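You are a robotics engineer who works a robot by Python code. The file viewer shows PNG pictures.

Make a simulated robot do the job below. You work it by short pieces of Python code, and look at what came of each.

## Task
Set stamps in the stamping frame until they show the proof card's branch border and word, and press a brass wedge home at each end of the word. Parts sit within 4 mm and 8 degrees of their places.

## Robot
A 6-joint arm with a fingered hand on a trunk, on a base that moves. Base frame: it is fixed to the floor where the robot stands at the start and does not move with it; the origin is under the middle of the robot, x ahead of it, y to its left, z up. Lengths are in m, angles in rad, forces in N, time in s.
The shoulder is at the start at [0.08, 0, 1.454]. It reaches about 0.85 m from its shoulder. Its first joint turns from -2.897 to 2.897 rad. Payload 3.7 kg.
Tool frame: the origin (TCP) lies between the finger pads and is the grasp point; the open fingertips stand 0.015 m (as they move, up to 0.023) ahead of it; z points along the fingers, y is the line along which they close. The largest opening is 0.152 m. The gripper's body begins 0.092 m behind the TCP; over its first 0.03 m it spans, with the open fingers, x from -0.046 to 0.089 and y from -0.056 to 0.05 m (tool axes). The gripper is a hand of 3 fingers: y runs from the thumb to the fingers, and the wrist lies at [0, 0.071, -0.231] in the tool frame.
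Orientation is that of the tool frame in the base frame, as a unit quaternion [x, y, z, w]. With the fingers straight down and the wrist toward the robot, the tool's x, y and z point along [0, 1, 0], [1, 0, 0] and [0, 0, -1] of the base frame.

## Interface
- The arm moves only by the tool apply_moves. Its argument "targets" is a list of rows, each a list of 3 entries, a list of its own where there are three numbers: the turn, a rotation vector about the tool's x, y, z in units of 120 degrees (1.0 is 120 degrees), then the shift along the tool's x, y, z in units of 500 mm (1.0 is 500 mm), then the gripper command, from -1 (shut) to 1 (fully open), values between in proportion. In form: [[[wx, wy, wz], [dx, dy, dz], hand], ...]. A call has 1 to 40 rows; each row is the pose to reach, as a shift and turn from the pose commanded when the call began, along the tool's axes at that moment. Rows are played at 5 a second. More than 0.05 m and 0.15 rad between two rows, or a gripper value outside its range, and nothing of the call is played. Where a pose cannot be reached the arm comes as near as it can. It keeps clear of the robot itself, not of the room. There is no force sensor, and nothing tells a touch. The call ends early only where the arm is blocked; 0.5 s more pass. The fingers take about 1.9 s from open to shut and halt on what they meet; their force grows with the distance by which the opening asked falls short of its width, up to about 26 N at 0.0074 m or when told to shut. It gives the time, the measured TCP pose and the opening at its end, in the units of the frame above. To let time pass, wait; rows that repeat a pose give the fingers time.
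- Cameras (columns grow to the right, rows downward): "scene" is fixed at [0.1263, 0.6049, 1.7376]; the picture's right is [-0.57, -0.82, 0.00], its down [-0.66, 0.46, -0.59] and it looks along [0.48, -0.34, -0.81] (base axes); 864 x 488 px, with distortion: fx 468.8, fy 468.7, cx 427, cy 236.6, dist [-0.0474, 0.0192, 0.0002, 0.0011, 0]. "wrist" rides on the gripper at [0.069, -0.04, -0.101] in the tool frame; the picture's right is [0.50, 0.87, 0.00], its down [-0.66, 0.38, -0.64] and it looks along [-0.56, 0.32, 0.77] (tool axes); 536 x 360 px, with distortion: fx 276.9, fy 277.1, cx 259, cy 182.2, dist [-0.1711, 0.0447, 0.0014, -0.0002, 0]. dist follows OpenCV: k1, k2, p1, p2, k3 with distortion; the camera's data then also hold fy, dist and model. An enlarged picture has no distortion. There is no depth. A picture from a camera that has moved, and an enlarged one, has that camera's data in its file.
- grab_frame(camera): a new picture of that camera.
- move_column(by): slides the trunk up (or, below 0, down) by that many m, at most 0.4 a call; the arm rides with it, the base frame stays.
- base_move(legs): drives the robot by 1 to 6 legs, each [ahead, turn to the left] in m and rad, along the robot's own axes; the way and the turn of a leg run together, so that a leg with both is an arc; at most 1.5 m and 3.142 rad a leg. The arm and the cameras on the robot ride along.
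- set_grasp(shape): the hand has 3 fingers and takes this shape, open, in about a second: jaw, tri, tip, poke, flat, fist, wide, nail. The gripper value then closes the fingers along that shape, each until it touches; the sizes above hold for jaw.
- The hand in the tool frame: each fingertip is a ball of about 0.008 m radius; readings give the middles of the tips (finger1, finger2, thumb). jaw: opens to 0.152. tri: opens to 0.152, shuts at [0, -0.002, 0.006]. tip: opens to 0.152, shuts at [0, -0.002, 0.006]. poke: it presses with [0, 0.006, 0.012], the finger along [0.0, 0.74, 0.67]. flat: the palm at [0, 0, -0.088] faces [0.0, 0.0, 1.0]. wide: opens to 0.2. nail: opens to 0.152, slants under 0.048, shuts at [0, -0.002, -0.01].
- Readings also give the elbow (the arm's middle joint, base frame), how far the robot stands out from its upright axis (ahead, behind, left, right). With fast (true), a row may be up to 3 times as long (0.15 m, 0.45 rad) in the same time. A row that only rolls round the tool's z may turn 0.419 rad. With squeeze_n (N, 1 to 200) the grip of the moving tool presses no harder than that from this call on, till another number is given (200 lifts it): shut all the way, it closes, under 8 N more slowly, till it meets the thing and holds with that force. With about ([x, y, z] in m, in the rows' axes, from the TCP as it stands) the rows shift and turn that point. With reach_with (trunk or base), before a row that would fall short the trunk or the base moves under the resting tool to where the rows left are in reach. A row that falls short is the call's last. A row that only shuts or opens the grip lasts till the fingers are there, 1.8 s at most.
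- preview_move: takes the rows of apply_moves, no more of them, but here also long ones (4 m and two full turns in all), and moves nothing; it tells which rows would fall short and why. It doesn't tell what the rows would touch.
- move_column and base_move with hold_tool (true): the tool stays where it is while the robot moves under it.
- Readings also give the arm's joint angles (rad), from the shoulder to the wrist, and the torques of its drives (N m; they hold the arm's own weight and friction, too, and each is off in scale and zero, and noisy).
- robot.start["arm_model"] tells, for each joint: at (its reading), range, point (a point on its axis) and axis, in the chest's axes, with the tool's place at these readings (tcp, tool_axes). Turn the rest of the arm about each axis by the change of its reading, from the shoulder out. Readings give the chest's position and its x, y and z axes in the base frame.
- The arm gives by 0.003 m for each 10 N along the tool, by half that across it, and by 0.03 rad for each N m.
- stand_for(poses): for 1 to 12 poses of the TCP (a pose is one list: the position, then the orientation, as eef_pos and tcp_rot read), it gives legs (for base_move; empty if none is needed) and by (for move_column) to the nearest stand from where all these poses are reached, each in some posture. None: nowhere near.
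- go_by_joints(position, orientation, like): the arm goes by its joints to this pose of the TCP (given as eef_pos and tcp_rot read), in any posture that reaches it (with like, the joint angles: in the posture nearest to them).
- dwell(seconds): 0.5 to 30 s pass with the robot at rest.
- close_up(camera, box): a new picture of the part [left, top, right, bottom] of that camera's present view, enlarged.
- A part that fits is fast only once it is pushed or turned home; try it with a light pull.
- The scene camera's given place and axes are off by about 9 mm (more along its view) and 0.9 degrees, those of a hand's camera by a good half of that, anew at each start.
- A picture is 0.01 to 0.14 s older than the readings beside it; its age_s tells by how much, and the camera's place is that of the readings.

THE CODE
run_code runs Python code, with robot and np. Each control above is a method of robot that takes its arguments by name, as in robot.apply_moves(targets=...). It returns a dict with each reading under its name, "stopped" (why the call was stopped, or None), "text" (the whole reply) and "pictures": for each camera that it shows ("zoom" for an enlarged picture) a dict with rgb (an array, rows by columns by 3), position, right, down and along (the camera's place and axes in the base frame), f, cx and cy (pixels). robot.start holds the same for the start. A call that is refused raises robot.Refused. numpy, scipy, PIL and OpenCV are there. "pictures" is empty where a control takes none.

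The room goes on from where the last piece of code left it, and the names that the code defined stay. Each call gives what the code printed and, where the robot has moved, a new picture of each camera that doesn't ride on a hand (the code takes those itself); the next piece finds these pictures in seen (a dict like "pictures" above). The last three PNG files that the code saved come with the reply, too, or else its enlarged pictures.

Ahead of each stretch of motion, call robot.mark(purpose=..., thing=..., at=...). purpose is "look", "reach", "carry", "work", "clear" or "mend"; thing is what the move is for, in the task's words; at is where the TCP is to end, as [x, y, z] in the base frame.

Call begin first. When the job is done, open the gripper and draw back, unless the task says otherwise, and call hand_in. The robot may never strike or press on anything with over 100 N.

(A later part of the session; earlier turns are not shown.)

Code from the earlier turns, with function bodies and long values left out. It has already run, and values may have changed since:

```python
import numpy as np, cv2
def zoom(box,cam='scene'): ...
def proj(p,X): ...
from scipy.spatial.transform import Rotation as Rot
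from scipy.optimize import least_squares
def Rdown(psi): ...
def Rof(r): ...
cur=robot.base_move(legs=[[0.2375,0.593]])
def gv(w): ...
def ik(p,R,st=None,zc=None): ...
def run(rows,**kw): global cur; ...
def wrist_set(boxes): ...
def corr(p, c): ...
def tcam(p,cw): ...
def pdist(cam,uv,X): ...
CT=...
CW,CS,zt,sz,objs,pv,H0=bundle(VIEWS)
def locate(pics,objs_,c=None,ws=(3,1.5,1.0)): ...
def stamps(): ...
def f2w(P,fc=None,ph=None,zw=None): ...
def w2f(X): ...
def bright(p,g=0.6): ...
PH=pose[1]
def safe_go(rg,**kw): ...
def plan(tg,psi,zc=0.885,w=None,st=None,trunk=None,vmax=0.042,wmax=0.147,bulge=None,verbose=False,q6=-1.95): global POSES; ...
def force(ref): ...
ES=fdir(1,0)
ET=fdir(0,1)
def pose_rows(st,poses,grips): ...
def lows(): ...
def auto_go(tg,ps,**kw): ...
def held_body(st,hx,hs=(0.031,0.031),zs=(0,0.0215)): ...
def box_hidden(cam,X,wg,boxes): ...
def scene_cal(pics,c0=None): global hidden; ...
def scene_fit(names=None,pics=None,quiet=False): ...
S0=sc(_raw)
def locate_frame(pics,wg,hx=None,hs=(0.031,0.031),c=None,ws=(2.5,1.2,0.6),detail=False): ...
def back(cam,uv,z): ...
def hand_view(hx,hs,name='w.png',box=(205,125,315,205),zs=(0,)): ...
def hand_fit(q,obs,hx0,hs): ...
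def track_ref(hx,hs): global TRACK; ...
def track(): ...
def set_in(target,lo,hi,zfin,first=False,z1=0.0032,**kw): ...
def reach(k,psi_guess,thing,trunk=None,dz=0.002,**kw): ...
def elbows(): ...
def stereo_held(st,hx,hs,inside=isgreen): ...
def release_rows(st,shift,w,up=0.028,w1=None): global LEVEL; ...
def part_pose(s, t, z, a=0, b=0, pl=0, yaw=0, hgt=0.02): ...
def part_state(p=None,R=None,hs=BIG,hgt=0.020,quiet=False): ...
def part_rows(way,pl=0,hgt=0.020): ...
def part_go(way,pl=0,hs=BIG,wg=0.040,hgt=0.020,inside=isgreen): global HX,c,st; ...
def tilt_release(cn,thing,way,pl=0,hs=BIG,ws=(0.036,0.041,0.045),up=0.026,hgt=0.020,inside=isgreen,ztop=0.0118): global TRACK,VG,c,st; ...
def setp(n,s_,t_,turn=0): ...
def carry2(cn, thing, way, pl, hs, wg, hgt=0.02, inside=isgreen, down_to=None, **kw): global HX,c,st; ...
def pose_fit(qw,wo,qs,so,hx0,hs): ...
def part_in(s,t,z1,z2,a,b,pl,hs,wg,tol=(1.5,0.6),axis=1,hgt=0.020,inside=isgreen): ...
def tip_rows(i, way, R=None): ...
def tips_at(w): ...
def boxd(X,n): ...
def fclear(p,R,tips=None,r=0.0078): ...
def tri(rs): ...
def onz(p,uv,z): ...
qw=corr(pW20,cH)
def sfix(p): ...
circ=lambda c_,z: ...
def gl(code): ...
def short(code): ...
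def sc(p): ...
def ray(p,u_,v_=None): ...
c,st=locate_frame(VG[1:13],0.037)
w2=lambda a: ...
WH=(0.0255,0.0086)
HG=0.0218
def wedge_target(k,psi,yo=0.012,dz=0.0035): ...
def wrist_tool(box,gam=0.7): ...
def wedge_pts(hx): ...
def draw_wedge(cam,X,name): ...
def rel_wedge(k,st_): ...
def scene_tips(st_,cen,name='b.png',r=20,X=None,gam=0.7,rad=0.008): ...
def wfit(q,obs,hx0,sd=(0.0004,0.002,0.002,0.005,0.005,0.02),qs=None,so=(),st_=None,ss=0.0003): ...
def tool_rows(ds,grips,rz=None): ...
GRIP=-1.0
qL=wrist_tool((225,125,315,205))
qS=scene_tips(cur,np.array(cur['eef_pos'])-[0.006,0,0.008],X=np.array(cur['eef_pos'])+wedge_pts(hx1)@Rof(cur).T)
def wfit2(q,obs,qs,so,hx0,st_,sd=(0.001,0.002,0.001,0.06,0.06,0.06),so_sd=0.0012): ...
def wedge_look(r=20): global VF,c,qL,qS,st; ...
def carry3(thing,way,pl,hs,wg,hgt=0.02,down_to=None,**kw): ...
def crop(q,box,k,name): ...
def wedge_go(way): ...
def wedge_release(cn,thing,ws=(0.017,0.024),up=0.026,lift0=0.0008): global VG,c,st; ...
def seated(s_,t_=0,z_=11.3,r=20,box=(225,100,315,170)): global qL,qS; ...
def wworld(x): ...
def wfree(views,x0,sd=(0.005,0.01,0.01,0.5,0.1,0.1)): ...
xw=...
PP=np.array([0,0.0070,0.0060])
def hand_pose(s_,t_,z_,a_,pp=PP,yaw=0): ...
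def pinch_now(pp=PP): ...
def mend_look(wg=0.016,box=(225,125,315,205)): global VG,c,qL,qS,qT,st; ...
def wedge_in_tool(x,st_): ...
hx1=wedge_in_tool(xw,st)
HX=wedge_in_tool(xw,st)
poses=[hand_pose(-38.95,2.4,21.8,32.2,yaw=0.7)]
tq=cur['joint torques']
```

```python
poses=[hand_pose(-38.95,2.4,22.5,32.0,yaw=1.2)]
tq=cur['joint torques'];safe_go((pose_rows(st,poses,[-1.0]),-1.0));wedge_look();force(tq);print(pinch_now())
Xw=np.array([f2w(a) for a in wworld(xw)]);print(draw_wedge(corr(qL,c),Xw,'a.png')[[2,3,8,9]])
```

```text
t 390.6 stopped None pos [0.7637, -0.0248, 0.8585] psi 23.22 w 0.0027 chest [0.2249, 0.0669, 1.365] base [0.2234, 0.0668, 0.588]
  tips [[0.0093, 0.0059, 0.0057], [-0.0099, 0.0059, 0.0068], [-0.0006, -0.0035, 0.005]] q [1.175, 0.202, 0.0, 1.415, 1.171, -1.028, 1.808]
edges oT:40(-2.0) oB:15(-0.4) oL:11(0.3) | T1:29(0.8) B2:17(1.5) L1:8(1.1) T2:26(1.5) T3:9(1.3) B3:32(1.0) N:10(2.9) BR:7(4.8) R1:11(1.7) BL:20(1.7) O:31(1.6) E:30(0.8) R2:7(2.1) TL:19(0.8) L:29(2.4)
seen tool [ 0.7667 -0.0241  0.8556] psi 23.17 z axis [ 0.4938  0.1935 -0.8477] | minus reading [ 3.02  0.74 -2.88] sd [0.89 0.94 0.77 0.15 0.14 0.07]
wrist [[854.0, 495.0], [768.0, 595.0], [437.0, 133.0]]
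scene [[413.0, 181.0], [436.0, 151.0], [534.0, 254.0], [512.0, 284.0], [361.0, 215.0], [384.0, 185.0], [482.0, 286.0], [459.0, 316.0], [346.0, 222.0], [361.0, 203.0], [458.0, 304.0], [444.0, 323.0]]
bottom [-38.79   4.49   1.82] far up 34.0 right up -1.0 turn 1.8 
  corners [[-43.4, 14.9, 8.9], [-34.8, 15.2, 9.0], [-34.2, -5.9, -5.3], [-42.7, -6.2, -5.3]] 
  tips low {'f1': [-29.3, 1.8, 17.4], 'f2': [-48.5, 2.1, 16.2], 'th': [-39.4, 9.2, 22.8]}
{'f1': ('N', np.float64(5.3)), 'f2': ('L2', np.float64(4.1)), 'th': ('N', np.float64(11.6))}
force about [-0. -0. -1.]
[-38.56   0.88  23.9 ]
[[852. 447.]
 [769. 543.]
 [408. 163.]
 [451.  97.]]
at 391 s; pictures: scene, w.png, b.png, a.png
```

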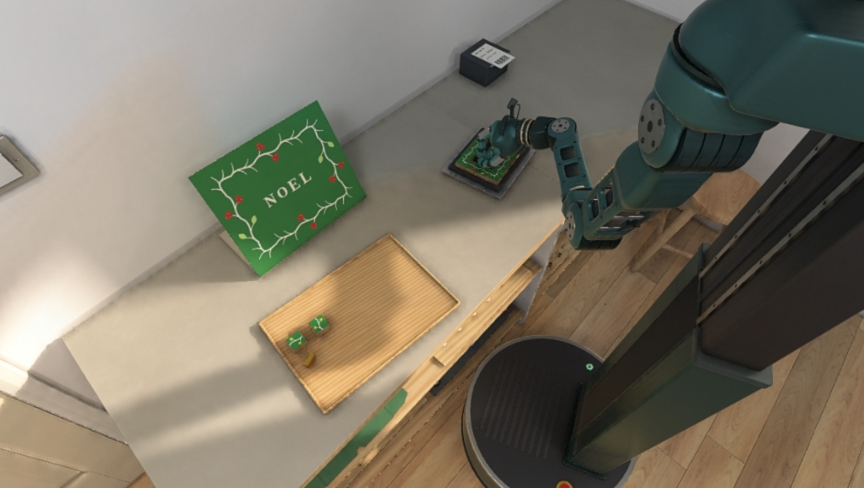

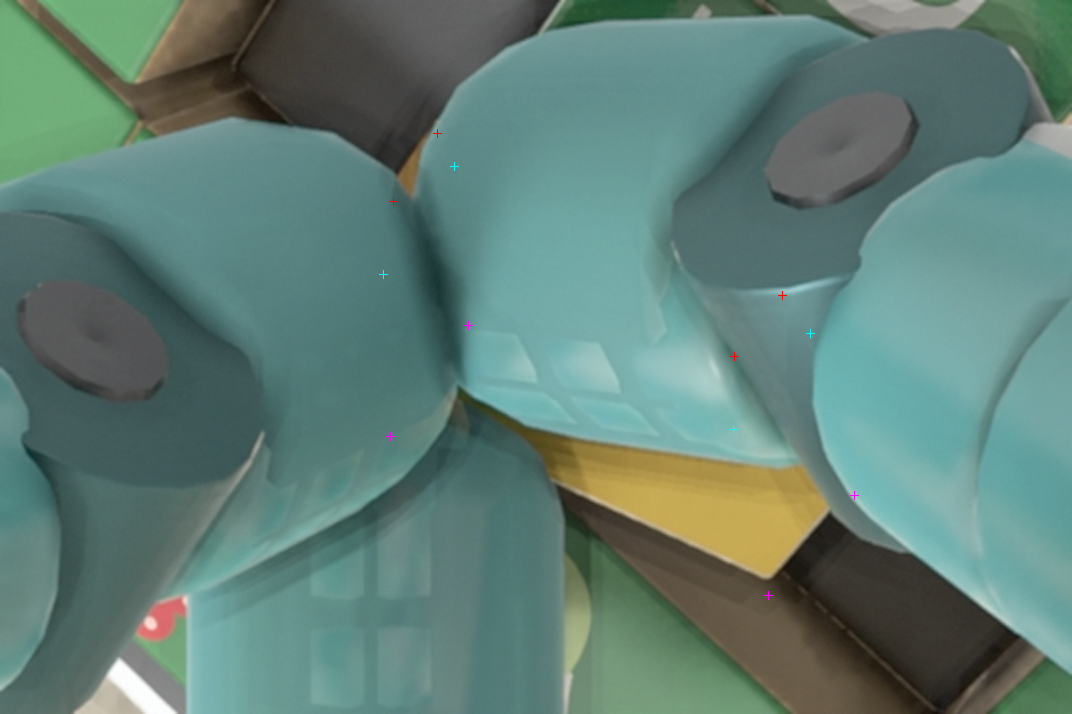

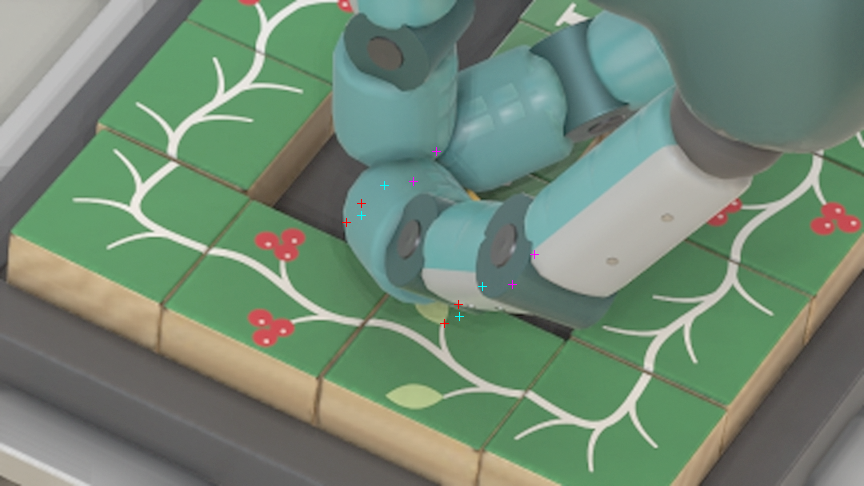

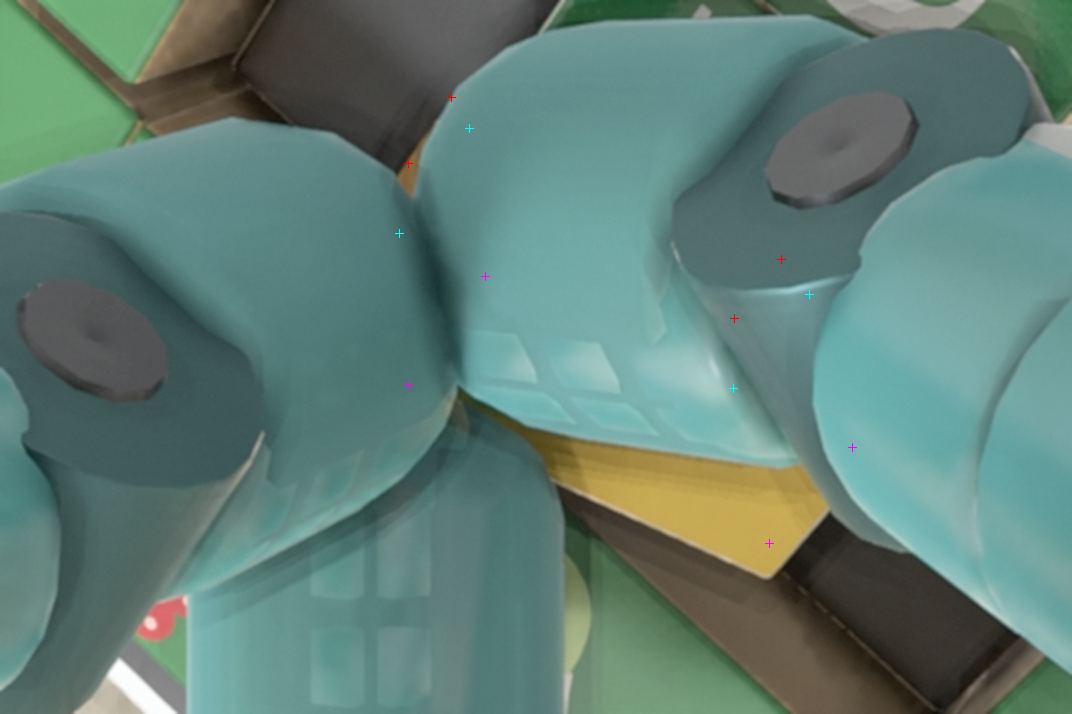

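```python
def wfit3(q,obs,lines,hx0,sd=(0.0005,0.001,0.001,0.05,0.025,0.025),qs=None,so=(),slines=(),so_sd=0.0004):
    cam=tcam(q,CW);hx0=np.array(hx0,float)
    def ld(cm,X,i,j,uv):
        a,b=proj(cm,X[[i,j]]);d=(b-a)/np.linalg.norm(b-a);e=np.array(uv)-a;return d[0]*e[1]-d[1]*e[0]
    def fn(x):
        X=wedge_pts(x[:6]);r=[(proj(cam,X[[i]])[0]-uv)/2.0 for i,uv in obs]+[[ld(cam,X,i,j,uv)/2.0] for (i,j),uv in lines]
        if qs is not None:
            Xw=np.array(st['eef_pos'])+x[6:]+X@Rof(st).T;r+=[(proj(qs,Xw[[i]])[0]-uv)/1.2 for i,uv in so]+[[ld(qs,Xw,i,j,uv)/1.2] for (i,j),uv in slines]
        return np.concatenate(r+[(x[:6]-hx0)/np.array(sd),x[6:]/so_sd])
    r=least_squares(fn,np.r_[hx0,0,0,0],x_scale=0.001);print('wedge in tool mm',np.round(r.x[:3]*1e3,2),'deg',np.round(np.degrees(r.x[3:6]),2),'max res %.1f'%abs(r.fun).max());return r.x[:6]
print(np.round(HX[:3]*1e3,2),np.round(np.degrees(HX[3:]),2))
HX=wfit3(qL,[(3,(767,578))],[((0,3),(553,480)),((3,2),(828,513)),((8,9),(399,169)),((8,9),(419,141))],HX)
print(np.round(wedge_pts(HX)[:4]*1e3,1));part_state(hs=WH,hgt=HG)
way=[(-39,4.5,2.0,28,0),(-39,3.5,2.2,21,0),(-39,2.6,2.6,14,0),(-39,1.8,2.8,8,0)]
for w_ in way:
    p,R=part_pose(*w_,pl=0,hgt=HG);part_state(p,R,hs=WH,hgt=HG)
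```

```text
[-0.12 16.42  4.86] [ 2.03 -0.92 -0.25]
wedge in tool mm [ 0.73 16.37  5.62] deg [ 3.28 -0.49  1.83] max res 1.7
[[-3.2  3.5  4.8]
 [ 5.4  3.8  4.9]
 [ 4.6 29.2  6.4]
 [-4.  29.   6.3]]
bottom [-37.77   5.35   1.48] far up 35.3 right up -0.5 turn -0.4 
  corners [[-42.0, 15.8, 8.9], [-33.4, 15.7, 8.8], [-33.6, -5.1, -5.9], [-42.2, -5.0, -5.8]] 
  tips low {'f1': [-29.3, 1.8, 17.4], 'f2': [-48.5, 2.1, 16.2], 'th': [-39.4, 9.2, 22.8]}
bottom [-39.    4.5   2. ] far up 28.0 right up -0.0 turn 0.0 
  corners [[-43.3, 15.8, 8.0], [-34.7, 15.8, 8.0], [-34.7, -6.8, -4.0], [-43.3, -6.8, -4.0]] 
  tips low {'f1': [-30.8, 4.0, 18.2], 'f2': [-49.9, 4.0, 16.8], 'th': [-41.0, 12.0, 22.6]}
bottom [-39.    3.5   2.2] far up 21.0 right up -0.0 turn 0.0 
  corners [[-43.3, 15.4, 6.8], [-34.7, 15.4, 6.8], [-34.7, -8.4, -2.4], [-43.3, -8.4, -2.4]] 
  tips low {'f1': [-30.8, 5.9, 18.3], 'f2': [-49.9, 5.7, 16.9], 'th': [-41.0, 14.4, 21.7]}
bottom [-39.    2.6   2.6] far up 14.0 right up -0.0 turn 0.0 
  corners [[-43.3, 15.0, 5.7], [-34.7, 15.0, 5.7], [-34.7, -9.8, -0.5], [-43.3, -9.8, -0.5]] 
  tips low {'f1': [-30.8, 7.9, 18.2], 'f2': [-49.9, 7.5, 16.9], 'th': [-41.0, 16.7, 20.5]}
bottom [-39.    1.8   2.8] far up 8.0 right up -0.0 turn 0.0 
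  corners [[-43.3, 14.4, 4.6], [-34.7, 14.4, 4.6], [-34.7, -10.8, 1.0], [-43.3, -10.8, 1.0]] 
  tips low {'f1': [-30.8, 9.5, 17.8], 'f2': [-49.9, 9.0, 16.4], 'th': [-41.0, 18.5, 19.1]}
at 391 s; pictures: none, as the robot has not moved
```

```python
wedge_go([(-38.7,4.7,1.9,29,0),(-39,3.8,2.2,22,0),(-39,2.7,2.5,15,0),(-39,1.6,2.5,8,0)])
```

```text
rows 4 maxD 0.520 qmin [ 0.97  0.24  1.33  0.56 -1.19  1.95] qmax [ 1.12  0.41  1.43  1.   -1.04  2.28] maxdq 0.17
t 391.9 stopped None pos [0.7749, -0.0198, 0.8565] psi 23.12 w 0.0027 chest [0.2244, 0.0671, 1.3653] base [0.2234, 0.0668, 0.588]
  tips [[0.009, 0.0051, 0.0059], [-0.0079, 0.0055, 0.0061], [-0.0001, -0.0057, 0.0044]] q [0.974, 0.412, 0.0, 1.346, 0.564, -1.199, 2.29]
edges oT:53(-1.3) oL:10(0.0) sBf:4(-1.0) | T1:38(0.5) B2:14(0.8) L1:2(4.7) T2:24(2.7) T3:8(1.2) B3:34(0.5) N:6(2.0) BR:8(3.1) R1:12(4.4) BL:14(1.2) O:32(0.4) E:35(1.4) R2:7(5.3) TL:14(0.6) L:41(1.3)
seen tool [ 0.7764 -0.0188  0.8544] psi 23.30 z axis [ 0.0808  0.0223 -0.9965] | minus reading [ 1.53  0.96 -2.11] sd [0.98 1.02 0.79 0.16 0.15 0.09]
wrist [[857.0, 480.0], [767.0, 577.0], [443.0, 107.0]]
scene [[374.0, 176.0], [398.0, 146.0], [521.0, 218.0], [497.0, 247.0], [355.0, 234.0], [379.0, 205.0], [500.0, 275.0], [477.0, 305.0], [352.0, 250.0], [367.0, 232.0], [489.0, 302.0], [473.0, 321.0]]
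bottom [-38.76   1.81   2.94] far up 8.1 right up -0.0 turn -0.1 
  corners [[-43.0, 14.4, 4.7], [-34.4, 14.4, 4.7], [-34.5, -10.8, 1.2], [-43.1, -10.8, 1.2]] 
  tips low {'f1': [-30.8, 10.2, 17.8], 'f2': [-47.7, 9.4, 17.4], 'th': [-40.2, 20.6, 20.1]}
{'f1': ('N', np.float64(5.7)), 'f2': ('L2', np.float64(5.3)), 'th': ('L2', np.float64(9.9))}
force about [ 0. -1.  2.]
at 392 s; pictures: scene, w.png, b.png
```

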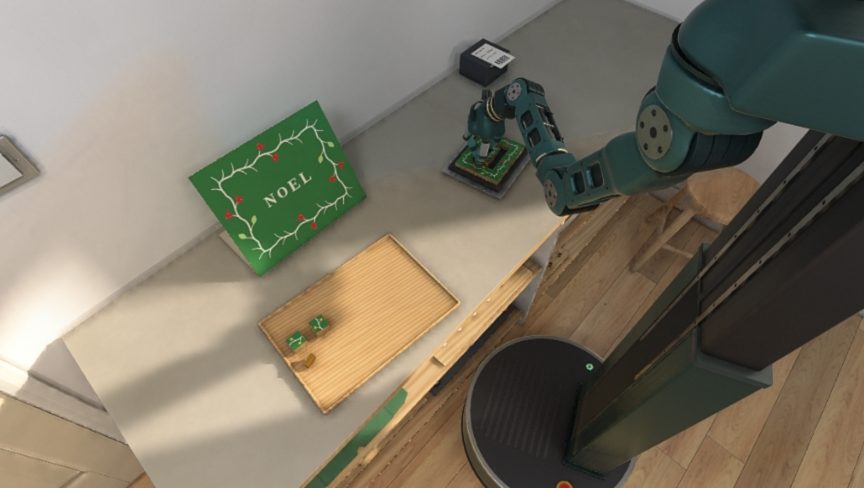

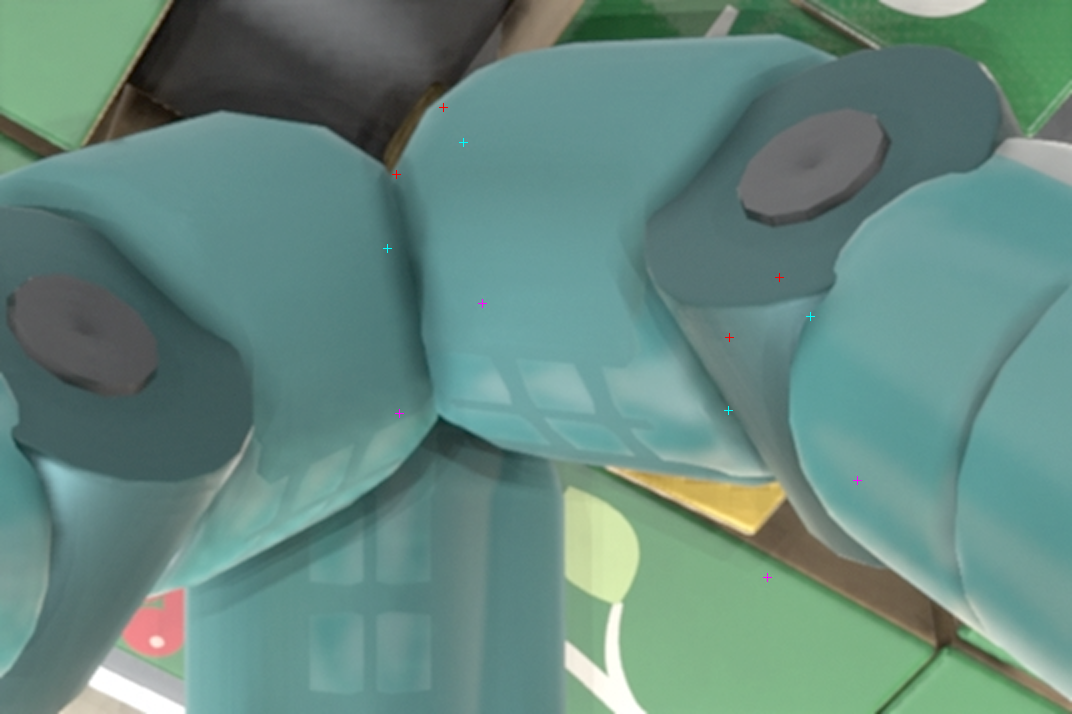

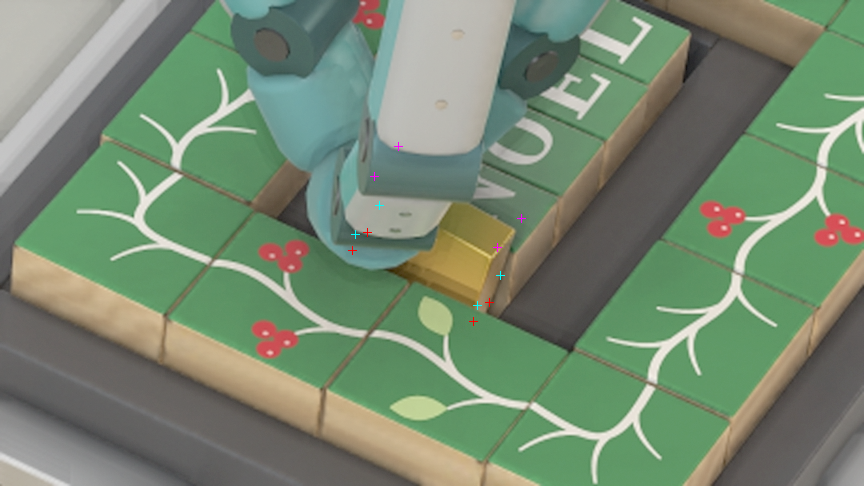

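```python
cs_=crop(qS,(380,170,560,350),4,'b.png');cw_=crop(qL,(350,50,490,190),6,'a.png')
HX1=wfit3(qL,[(3,(752,535))],[((0,3),(608,467)),((3,2),(786,497)),((8,9),(392,139)),((8,9),(425,92))],HX,sd=(0.001,0.002,0.002,0.15,0.04,0.04),qs=qS,so=[(2,(515,229)),(3,(491,259))])
HXo=HX;HX=HX1;print(np.round(wedge_pts(HX)[:4]*1e3,1));part_state(hs=WH,hgt=HG);print(draw_wedge(tcam(qL,CW),wedge_pts(HX),'w.png')[[2,3,8,9]])
```

```text
wedge in tool mm [ 0.81 15.7   9.23] deg [ 2.39 -0.16  2.06] max res 1.8
[[-3.   2.8  8.7]
 [ 5.6  3.1  8.7]
 [ 4.6 28.6  9.8]
 [-3.9 28.3  9.7]]
bottom [-38.53   2.45  -0.65] far up 7.2 right up 0.3 turn -0.4 
  corners [[-42.8, 15.1, 0.9], [-34.2, 15.1, 1.0], [-34.3, -10.2, -2.2], [-42.9, -10.2, -2.3]] 
  tips low {'f1': [-30.8, 10.2, 17.8], 'f2': [-47.7, 9.4, 17.4], 'th': [-40.2, 20.6, 20.1]}
[[840. 439.]
 [752. 535.]
 [394. 136.]
 [440.  70.]]
at 392 s; pictures: b.png, a.png, w.png
```

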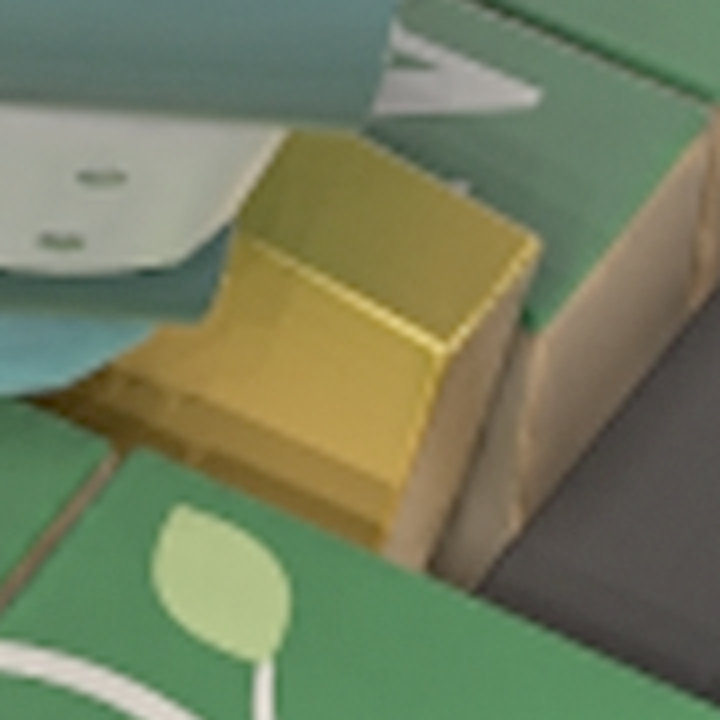

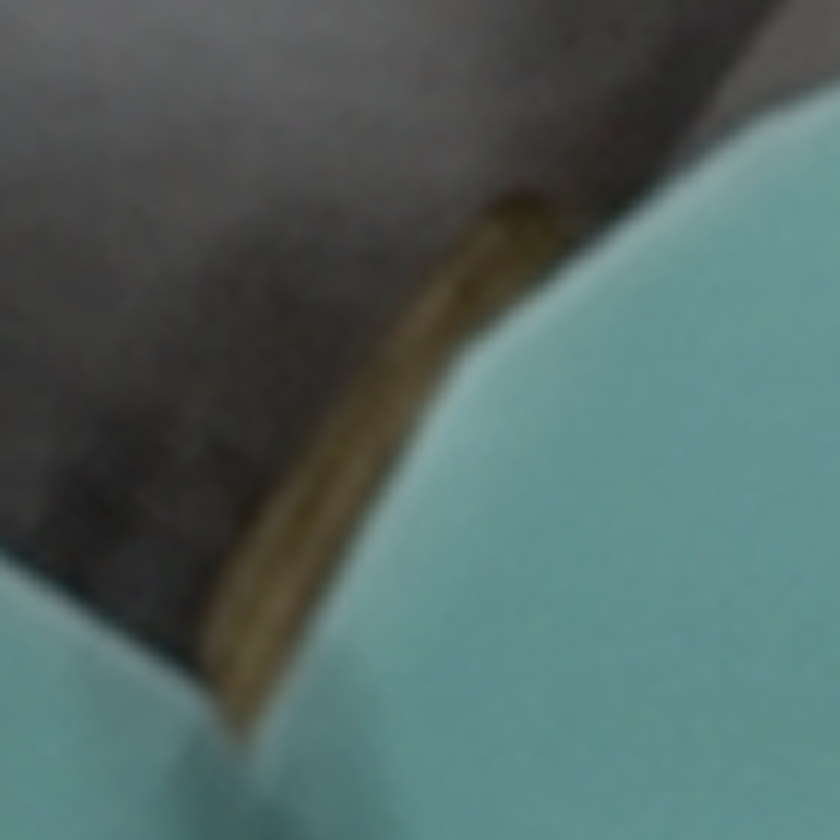

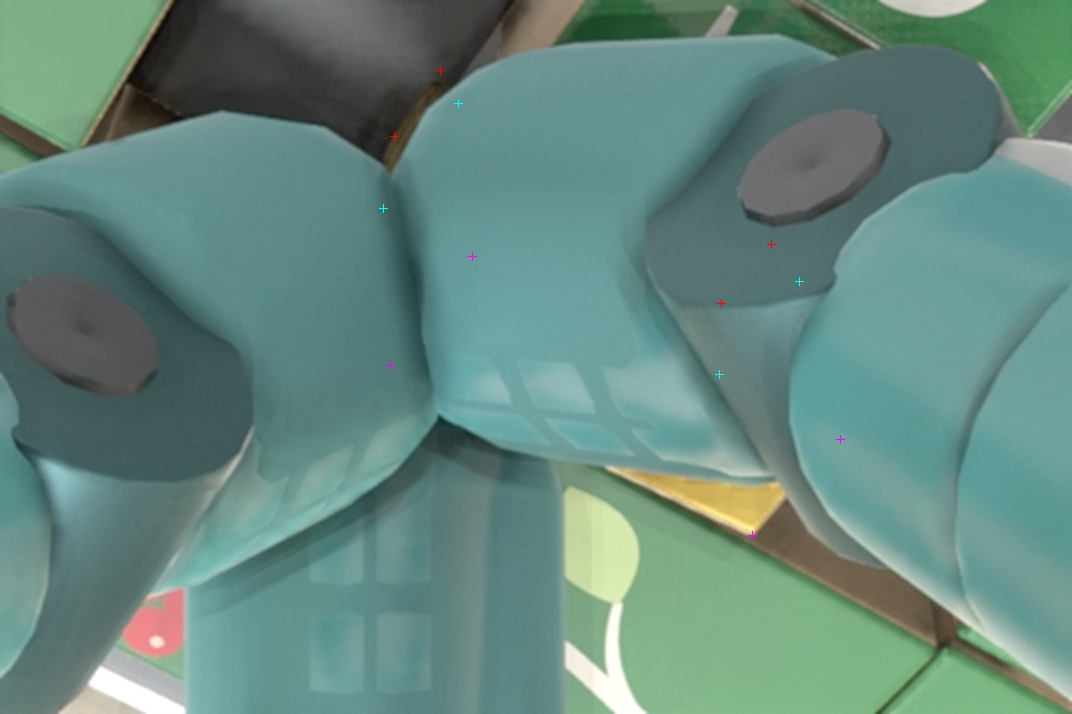

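```python
HX=wfit3(qL,[(3,(752,535)),(9,cw_(520,185))],[((0,3),(608,467)),((3,2),(786,497))],HX,sd=(0.001,0.002,0.002,0.15,0.04,0.04),qs=qS,so=[(2,cs_(540,238)),(3,cs_(443,352))])
part_state(hs=WH,hgt=HG);print(pinch_now())
p,R=np.array(st['eef_pos']),Rof(st)
def shift(p,s_=0,t_=0,z_=0): return p+(np.array(ES)*s_+np.array(ET)*t_+np.array([0,0,z_]))*1e-3
poses=[(shift(p,0,1.3,-2.3),R),(shift(p,0,1.8,-4.0),R),(shift(p,0,1.8,-5.4),R)]
xw_before=np.array(st['eef_pos'])+wedge_pts(HX)@R.T
tq=cur['joint torques'];safe_go((pose_rows(st,poses,[gv(0.008)]*3),gv(0.008)))
HXp=HX.copy();HX=HX.copy();HX[2]-=0.005
wedge_look();force(tq);print(pinch_now())
```

```text
wedge in tool mm [ 0.7  15.65  9.55] deg [ 1.35 -2.32  1.52] max res 0.9
bottom [-39.45   2.11  -1.  ] far up 6.1 right up -1.8 turn 0.2 
  corners [[-43.8, 14.8, 0.5], [-35.2, 14.8, 0.2], [-35.1, -10.5, -2.5], [-43.7, -10.6, -2.2]] 
  tips low {'f1': [-30.8, 10.2, 17.8], 'f2': [-47.7, 9.4, 17.4], 'th': [-40.2, 20.6, 20.1]}
[-39.75   8.1   24.92]
t 393.0 stopped None pos [0.7784, -0.0189, 0.8503] psi 23.22 w 0.0094 chest [0.2239, 0.067, 1.3652] base [0.2234, 0.0668, 0.588]
  tips [[0.0124, 0.007, 0.0064], [-0.0123, 0.0072, 0.0072], [-0.0002, -0.0122, 0.0055]] q [0.97, 0.417, 0.0, 1.316, 0.569, -1.175, 2.278]
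edges oT:50(-1.1) sBf:4(-1.0) | T1:33(0.9) B2:11(1.1) L1:2(3.7) T2:27(2.0) T3:7(0.8) B3:40(1.0) BR:8(3.3) R1:10(0.6) BL:9(3.9) O:23(0.6) E:35(1.1) R2:8(0.5) TL:6(0.1) L:29(2.5)
seen tool [ 0.7787 -0.0186  0.8483] psi 23.09 z axis [ 0.0844  0.0227 -0.9962] | minus reading [ 0.27  0.33 -2.  ] sd [1.66 1.04 1.07 0.16 0.23 0.1 ]
wrist [[850.0, 490.0], [761.0, 591.0], [436.0, 122.0]]
scene [[373.0, 176.0], [397.0, 148.0], [521.0, 215.0], [497.0, 244.0], [356.0, 236.0], [379.0, 208.0], [501.0, 276.0], [478.0, 304.0], [353.0, 254.0], [368.0, 236.0], [490.0, 303.0], [475.0, 322.0]]
bottom [-38.96   3.97  -2.15] far up 6.3 right up -1.8 turn 0.0 
  corners [[-43.2, 16.6, -0.6], [-34.6, 16.7, -0.9], [-34.7, -8.7, -3.7], [-43.3, -8.7, -3.4]] 
  tips low {'f1': [-26.8, 10.6, 11.1], 'f2': [-51.5, 9.9, 9.9], 'th': [-39.9, 29.4, 13.5]}
{'f1': ('N', np.float64(-1.0)), 'f2': ('L2', np.float64(-2.2)), 'th': ('T1', np.float64(1.9))}
force about [ 2. -2. -3.]
[-39.2   10.3   18.81]
at 393 s; pictures: scene, w.png, b.png
```

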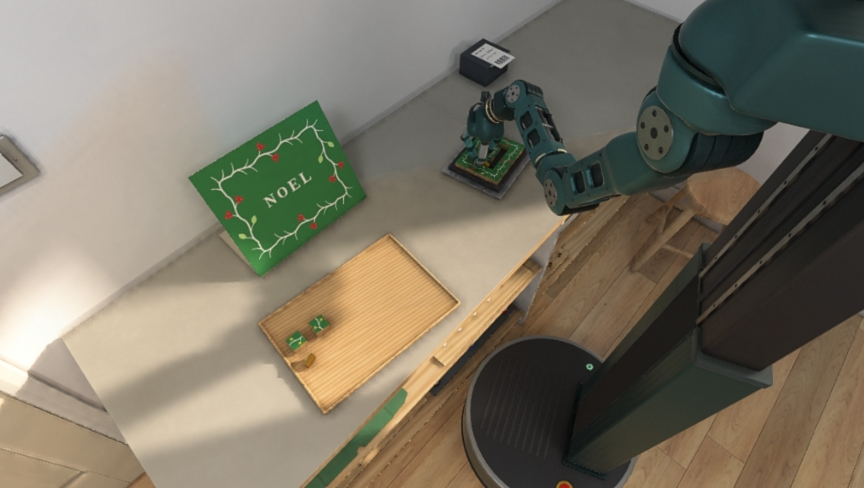

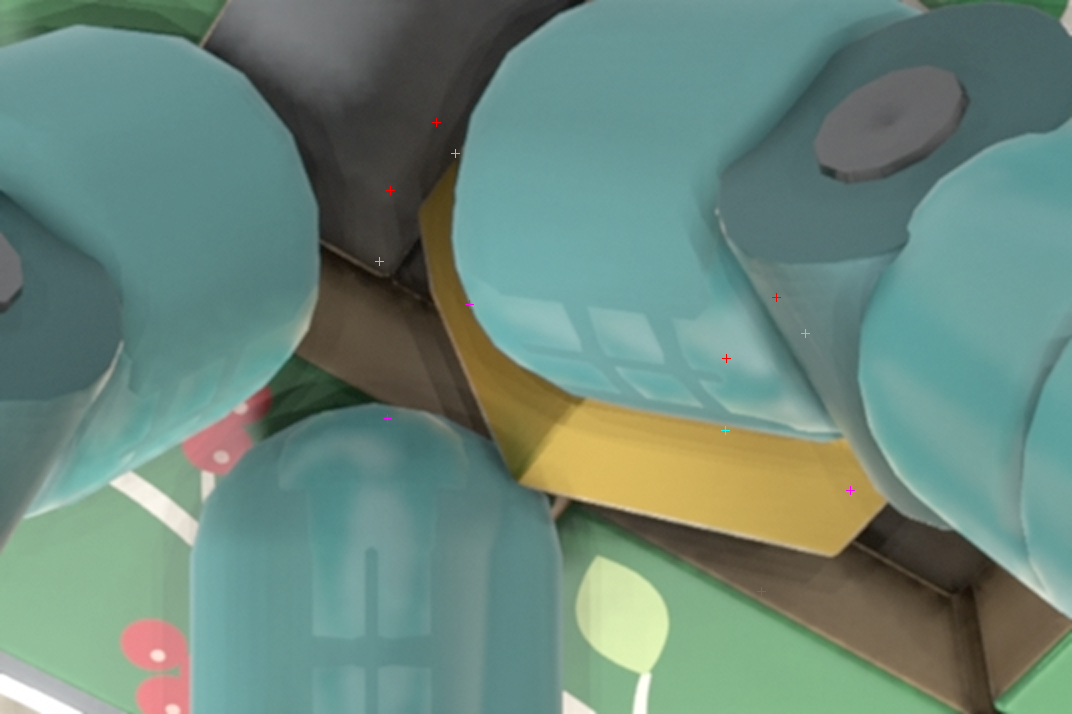

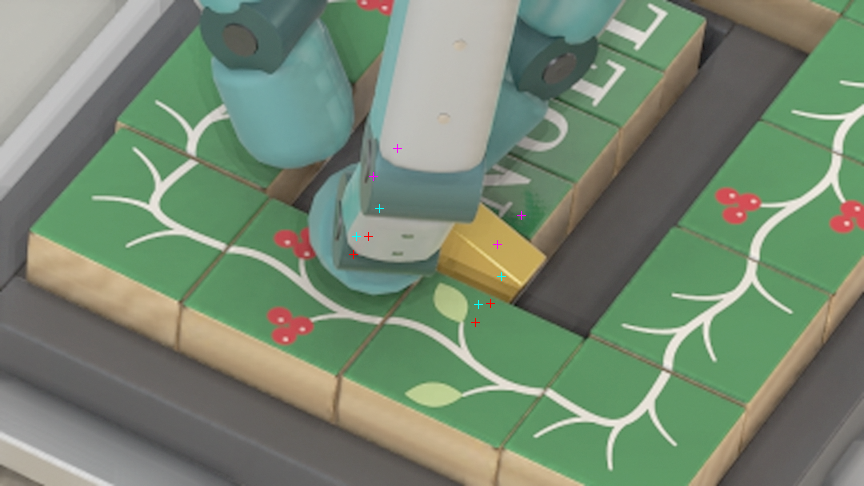

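```python
qW=corr(qL,c)
xw=wfree([(qW,[(0,(520,484)),(3,(835,556)),(8,(419,209))]),(qS,[(2,(546,257)),(3,(523,287))])],[-0.039,-0.005,0.015,0.5,0,0])
Xw=np.array([f2w(a) for a in wworld(xw)]);draw_wedge(qW,Xw,'w.png');draw_wedge(qS,Xw,'b.png')
_=scene_fit(['N','O','L','L1','L2','T1','TL'])
```

```text
top centre [-37.96  -5.75  16.4 ] pitch/roll/yaw [25.3 -0.8 -1.5] max res 1.4
[[-42.0, 5.9, 21.9], [-33.4, 5.7, 21.8], [-34.0, -17.4, 10.9], [-42.6, -17.2, 11.0], [-42.0, 12.6, 7.6], [-33.4, 12.4, 7.5], [-34.0, -10.6, -3.4], [-42.6, -10.4, -3.3], [-40.5, 15.2, 2.2], [-35.0, 15.0, 2.1], [-35.6, -8.0, -8.8], [-41.1, -7.9, -8.7]]
N [-24.    -0.06] turn -0.3 [ 0  2 83 12] 
O not seen
L [25.89  0.02] turn -0.3 [ 0 38 70  0] 
L1 [-63.88 -16.84] turn -0.0 [14 56  2 42] 
L2 [-64.38  15.1 ] turn -0.4 [ 1 12  7 38] (kept old)
T1 [-31.81  48.16] turn -0.0 [52  0  6  5] (kept old)
TL [-63.91  46.89] turn -0.9 [28 12  4 28]
at 393 s; pictures: w.png, b.png
```

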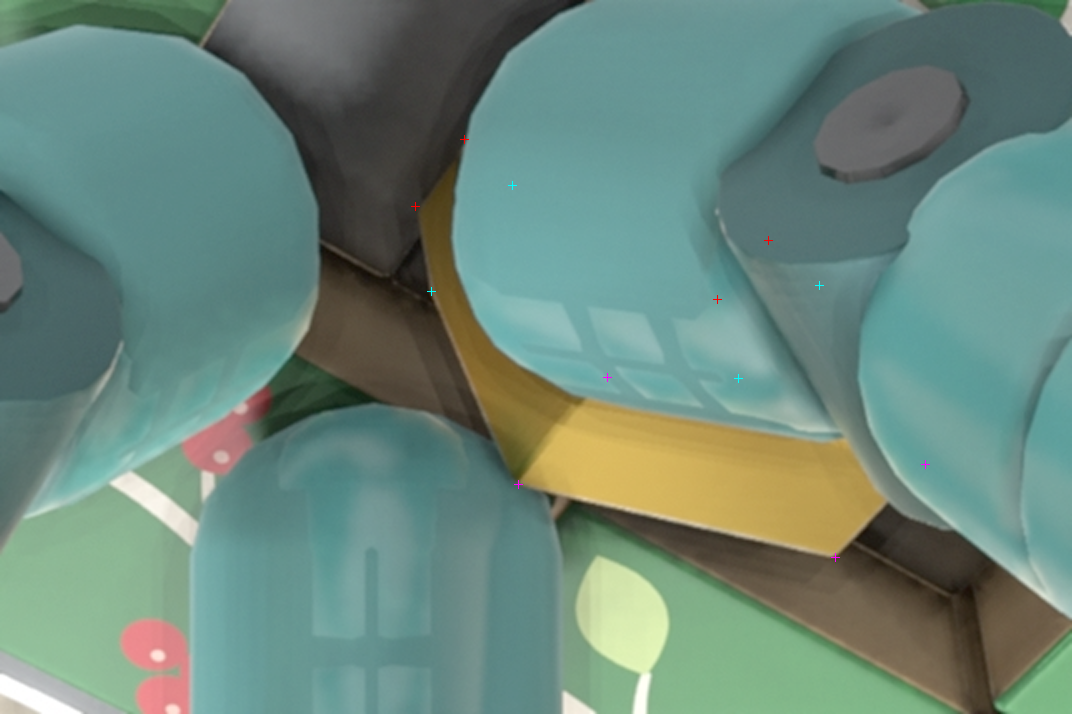

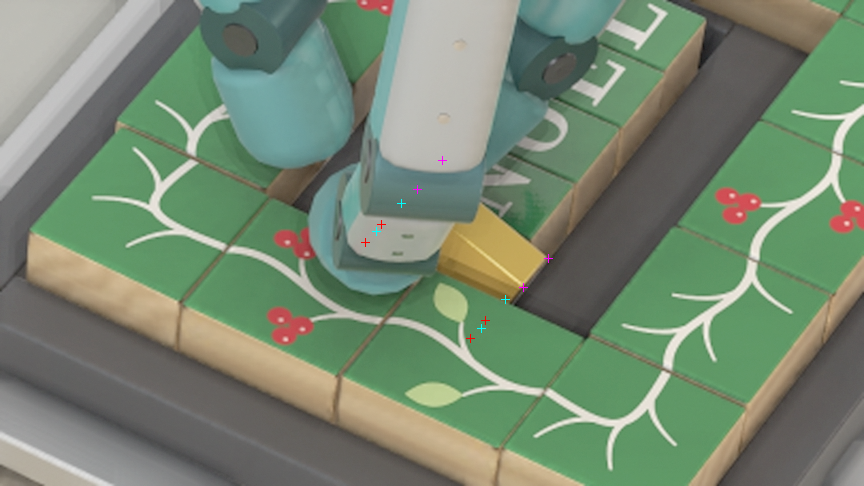

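```python
setp('N',-24.4,0,-0.3);setp('O',-7.7,0,-0.3);setp('E',9.1,0,-0.3);setp('L',25.9,0,-0.3);setp('L2',-64.3,15.1,-0.3);setp('L1',-63.9,-16.3,0)
def pitchR(psi,a_):
    R_=Rdown(np.radians(psi));return R_@Rot.from_rotvec([-np.radians(a_),0,0]).as_matrix()
print(np.round(pitchR(PH,32)-hand_pose(0,0,0,32)[1],3))
g,ps=wedge_target(20,118.8,yo=0.008,dz=0.004);print(g,ps)
rg=plan(g+[0,0,0.023],ps,zc=0.884,w=0.024);print(len(rg[0]));lows()
print([np.round(w2f(p_)*1e3,1).tolist() for p_,_,_ in POSES[:5]],[round((r_[2]+1)*0.076,4) for r_ in rg[0][:7]])
print(ik(g,pitchR(ps,6),cur,None),ik(g,pitchR(ps,0),cur,None))
```

```text
[[ 0.     0.    -0.985]
 [ 0.    -0.    -0.39 ]
 [ 0.     1.06   0.   ]]
[0.5423 0.605  0.8354] 118.8
turn 96 bulge 0.00 max lean 0 (end need 0) step 0.043 0.107 rows 21 maxD 0.587 qmin [-0.4   0.23  0.76  0.48 -1.53  1.91] qmax [ 0.96  0.75  1.76  0.65 -1.2   2.38] maxdq 0.22
21
lowest point over tops mm [-3, 13, 25, 25, 25, 25, 25, 25, 25, 25, 25, 25, 25, 25, 25, 25, 25, 22, 11, 2, 0]
left to go mm [667, 667, 655, 614, 571, 528, 485, 442, 399, 357, 314, 271, 228, 185, 142, 100, 57, 14, 0, 0, 0]
[[-39.2, 16.4, 32.8], [-39.2, 16.4, 49.1], [-50.5, 16.6, 61.1], [-92.3, 17.2, 61.1], [-135.1, 17.9, 61.1]] [0.008, 0.008, 0.013, 0.0227, 0.024, 0.024, 0.024]
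(array([-0.4428,  0.8979,  0.3858,  0.5946, -1.0435,  1.8522]), np.float64(0.6054253135271176)) (array([-0.4019,  0.7941,  0.5825,  0.6869, -1.1141,  1.8249]), np.float64(0.5981433184760536))
at 393 s; pictures: none, as the robot has not moved
```

```python
def pitchR(psi,a_): return Rdown(np.radians(psi))@Rot.from_rotvec([np.radians(a_),0,0]).as_matrix()
print(abs(pitchR(PH,32)-hand_pose(0,0,0,32)[1]).max(),ik(g,pitchR(ps,6),cur,None))
robot.mark(purpose='reach',thing='brass wedge for the right end',at=list(map(float,g)))
auto_go(g+[0,0,0.023],ps,zc=0.884,w=0.024)
VH=wrist_set(CT);cH,stH,M=locate(VH[1:],stamps())
hxw=rel_wedge(20,stH);print(np.round(hxw*1e3,2))
qL=wrist_tool((225,105,315,175));print(draw_wedge(tcam(qL,CW),wedge_pts(hxw),'w.png')[[0,1,2,3,9]])
uu,vv=proj(S0,f2w(np.array([-0.038,0,0.010]))[None])[0];qS1=sc(bright(zoom([uu-20,vv-12,uu+20,vv+12]),0.62))
print(draw_wedge(qS1,np.array([f2w(a) for a in wworld(xw)]),'b.png').tolist())
```

```text
1.1102230246251565e-16 (array([-0.3605,  0.7372,  0.6643,  0.7989, -1.1369,  1.7614]), np.float64(0.5934382768583951))
turn 96 bulge 0.00 max lean 0 (end need 0) step 0.043 0.107 rows 21 maxD 0.587 qmin [-0.4   0.23  0.76  0.48 -1.53  1.91] qmax [ 0.96  0.75  1.76  0.65 -1.2   2.38] maxdq 0.22
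t 398.0 stopped None pos [0.5405, 0.6044, 0.8572] psi 118.71 w 0.0242 chest [0.2242, 0.0663, 1.3647] base [0.2234, 0.0668, 0.588]
  tips [[0.0173, 0.0097, 0.006], [-0.0163, 0.0099, 0.0061], [-0.0003, -0.0197, 0.006]] q [-0.405, 0.761, 0.0, 0.737, 0.651, -1.211, 1.915]
seen tool [0.5419 0.6056 0.8569] psi 118.60 z axis [-0.0047 -0.0042 -1.    ] | minus reading [ 1.4187  1.1765 -0.3335] | stamps {9: 84, 8: 7} med 0.10
[ 0.29  8.66 25.48  0.    0.   -3.58]
[[253. 397.]
 [329. 274.]
 [736. 476.]
 [651. 587.]
 [325. 108.]]
[[399.0, 196.0], [424.0, 168.0], [530.0, 266.0], [505.0, 294.0], [358.0, 239.0], [383.0, 211.0], [488.0, 307.0], [463.0, 335.0], [347.0, 250.0], [363.0, 232.0], [467.0, 328.0], [452.0, 346.0]]
at 398 s; pictures: scene, w.png, b.png
```

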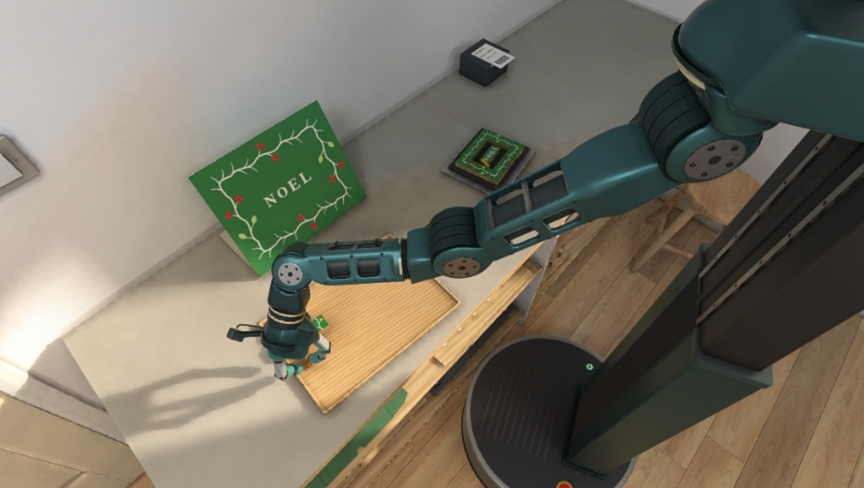

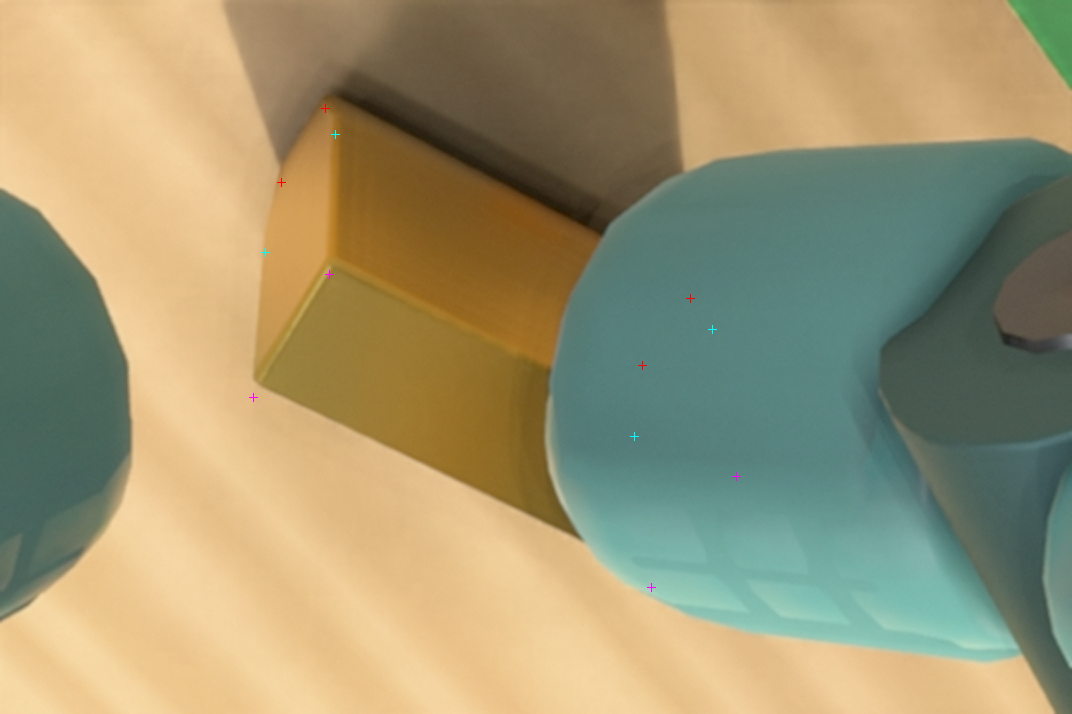

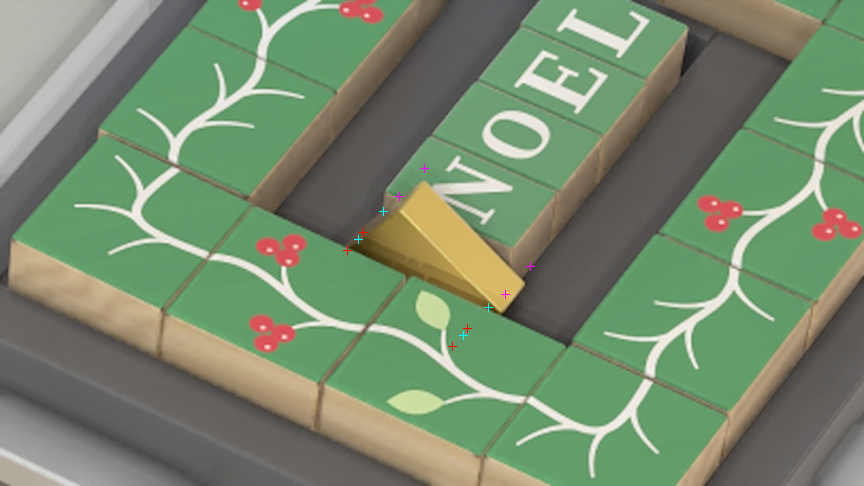

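```python
qn=corr(qL,cH)
for a_,b_ in [((218,517),(257,381)),((152,305),(333,259))]:
    X_,e_=tri([ray(qw,((a_[0]-.5)/2,(a_[1]-.5)/2)),ray(qn,b_)]);print(np.round(X_,4),round(e_*1e3,2),np.round(Rof(stH).T@(X_-np.array(stH['eef_pos']))*1e3,2))
hxw=wfit(qL,[(0,(257,381)),(1,(333,259)),(9,(331,94))],[0.0003,0.0087,0.0265,0,0,0],sd=(0.0006,0.002,0.002,0.008,0.008,0.02))
def wrest(views,x0):
    def fn(x):
        W_=wworld(x);X=[f2w(a) for a in W_];nb=W_[[10,11]].mean(0);fb=W_[[8,9]].mean(0);zf=nb[2]+(0.0134-nb[1])*(fb[2]-nb[2])/(fb[1]-nb[1])
        return np.concatenate([pdist(q,np.array(uv,float),X[i])/0.0002 for q,obs in views for i,uv in obs]+[[(nb[2]+0.0105)/0.0004,zf/0.0004,x[4]/0.01]])
    r=least_squares(fn,np.array(x0,float),x_scale=0.001);print('top centre',np.round(r.x[:3]*1e3,2),'pitch/roll/yaw',np.round(np.degrees(r.x[3:]),1),'max res %.1f'%abs(r.fun).max());print(np.round(wworld(r.x)*1e3,1).tolist());return r.x
xw=wrest([(qS1,[(0,(401,210)),(1,(425,181)),(2,(525,284)),(3,(503,313))])],xw)
```

```text
[0.5365 0.6073 0.8307] 0.23 [-3.76 -4.16 26.22]
[0.544  0.6114 0.8307] 0.32 [ 4.75 -4.2  26.08]
wedge in tool mm [ 0.47  8.76 26.76] deg [-0.06  0.19  0.11] max res 0.4
top centre [-39.41  -6.61  14.15] pitch/roll/yaw [29.9 -0.2 -1.2] max res 1.5
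[[-43.5, 4.5, 20.5], [-34.9, 4.4, 20.5], [-35.3, -17.7, 7.8], [-43.9, -17.6, 7.8], [-43.4, 12.4, 6.8], [-34.8, 12.2, 6.8], [-35.2, -9.9, -5.9], [-43.8, -9.7, -5.9], [-41.8, 15.4, 1.6], [-36.3, 15.2, 1.6], [-36.7, -6.9, -11.1], [-42.2, -6.8, -11.1]]
at 398 s; pictures: none, as the robot has not moved
```

```python
hxw=np.array([0.0005,0.0086,0.0264,0,0,0.002])
def pinch_rows(hxw,du,d,a_,fr=(0.3,0.62,0.88,1.0)):
    PPt=hxw[:3]+[0,-du,d];rows=[]
    for k_ in fr:
        m_=min(1,k_/0.62);Rr=Rot.from_rotvec([np.radians(a_)*m_,0,0]);pp=PP+(PPt-PP)*[m_,m_,k_]
        rows.append([list(map(float,Rr.as_rotvec()/np.radians(120))),list(map(float,(pp-Rr.apply(PP))/0.5)),float(GRIP)])
    return rows
p0_=np.array(cur['eef_pos']);R0_=Rof(cur);Xw20=p0_+wedge_pts(hxw)@R0_.T
run(pinch_rows(hxw,0.002,0.0023,6))
def rel_from(Xw,st_):
    Xt=(Xw-np.array(st_['eef_pos']))@Rof(st_);X0=wedge_pts(np.zeros(6));r=Rot.align_vectors(Xt-Xt.mean(0),X0-X0.mean(0))[0];return np.r_[Xt.mean(0)-r.apply(X0.mean(0)),r.as_rotvec()]
hx1=rel_from(Xw20,cur);print(np.round(hx1[:3]*1e3,2),np.round(np.degrees(hx1[3:]),1))
qL=wrist_tool((225,125,315,205));print(draw_wedge(tcam(qL,CW),wedge_pts(hx1),'w.png')[[0,1,2,3,9]].tolist())
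VH=wrist_set(CT);cH,stH,M=locate(VH[1:],stamps())
qS=scene_tips(stH,[0.545,0.6,0.835])
```

```text
t 399.0 stopped None pos [0.5418, 0.6056, 0.8361] psi 118.72 w 0.0242 chest [0.2241, 0.0663, 1.3647] base [0.2234, 0.0668, 0.588]
  tips [[0.0173, 0.0097, 0.006], [-0.0163, 0.0099, 0.0061], [-0.0003, -0.0197, 0.006]] q [-0.363, 0.747, 0.0, 0.648, 0.796, -1.133, 1.763]
[-1.39  9.62  4.35] [-5.9 -0.1  0.2]
[[273.0, 388.0], [348.0, 276.0], [746.0, 491.0], [661.0, 591.0], [377.0, 107.0]]
seen tool [0.5423 0.6064 0.8348] psi 118.64 z axis [-0.05    0.0845 -0.9952] | minus reading [ 0.4708  0.8359 -1.2597] | stamps {9: 47, 8: 14} med 0.09
[341. 191.] 60
[551. 297.] 60
[317. 433.] 61
at 399 s; pictures: scene, w.png, b.png
```

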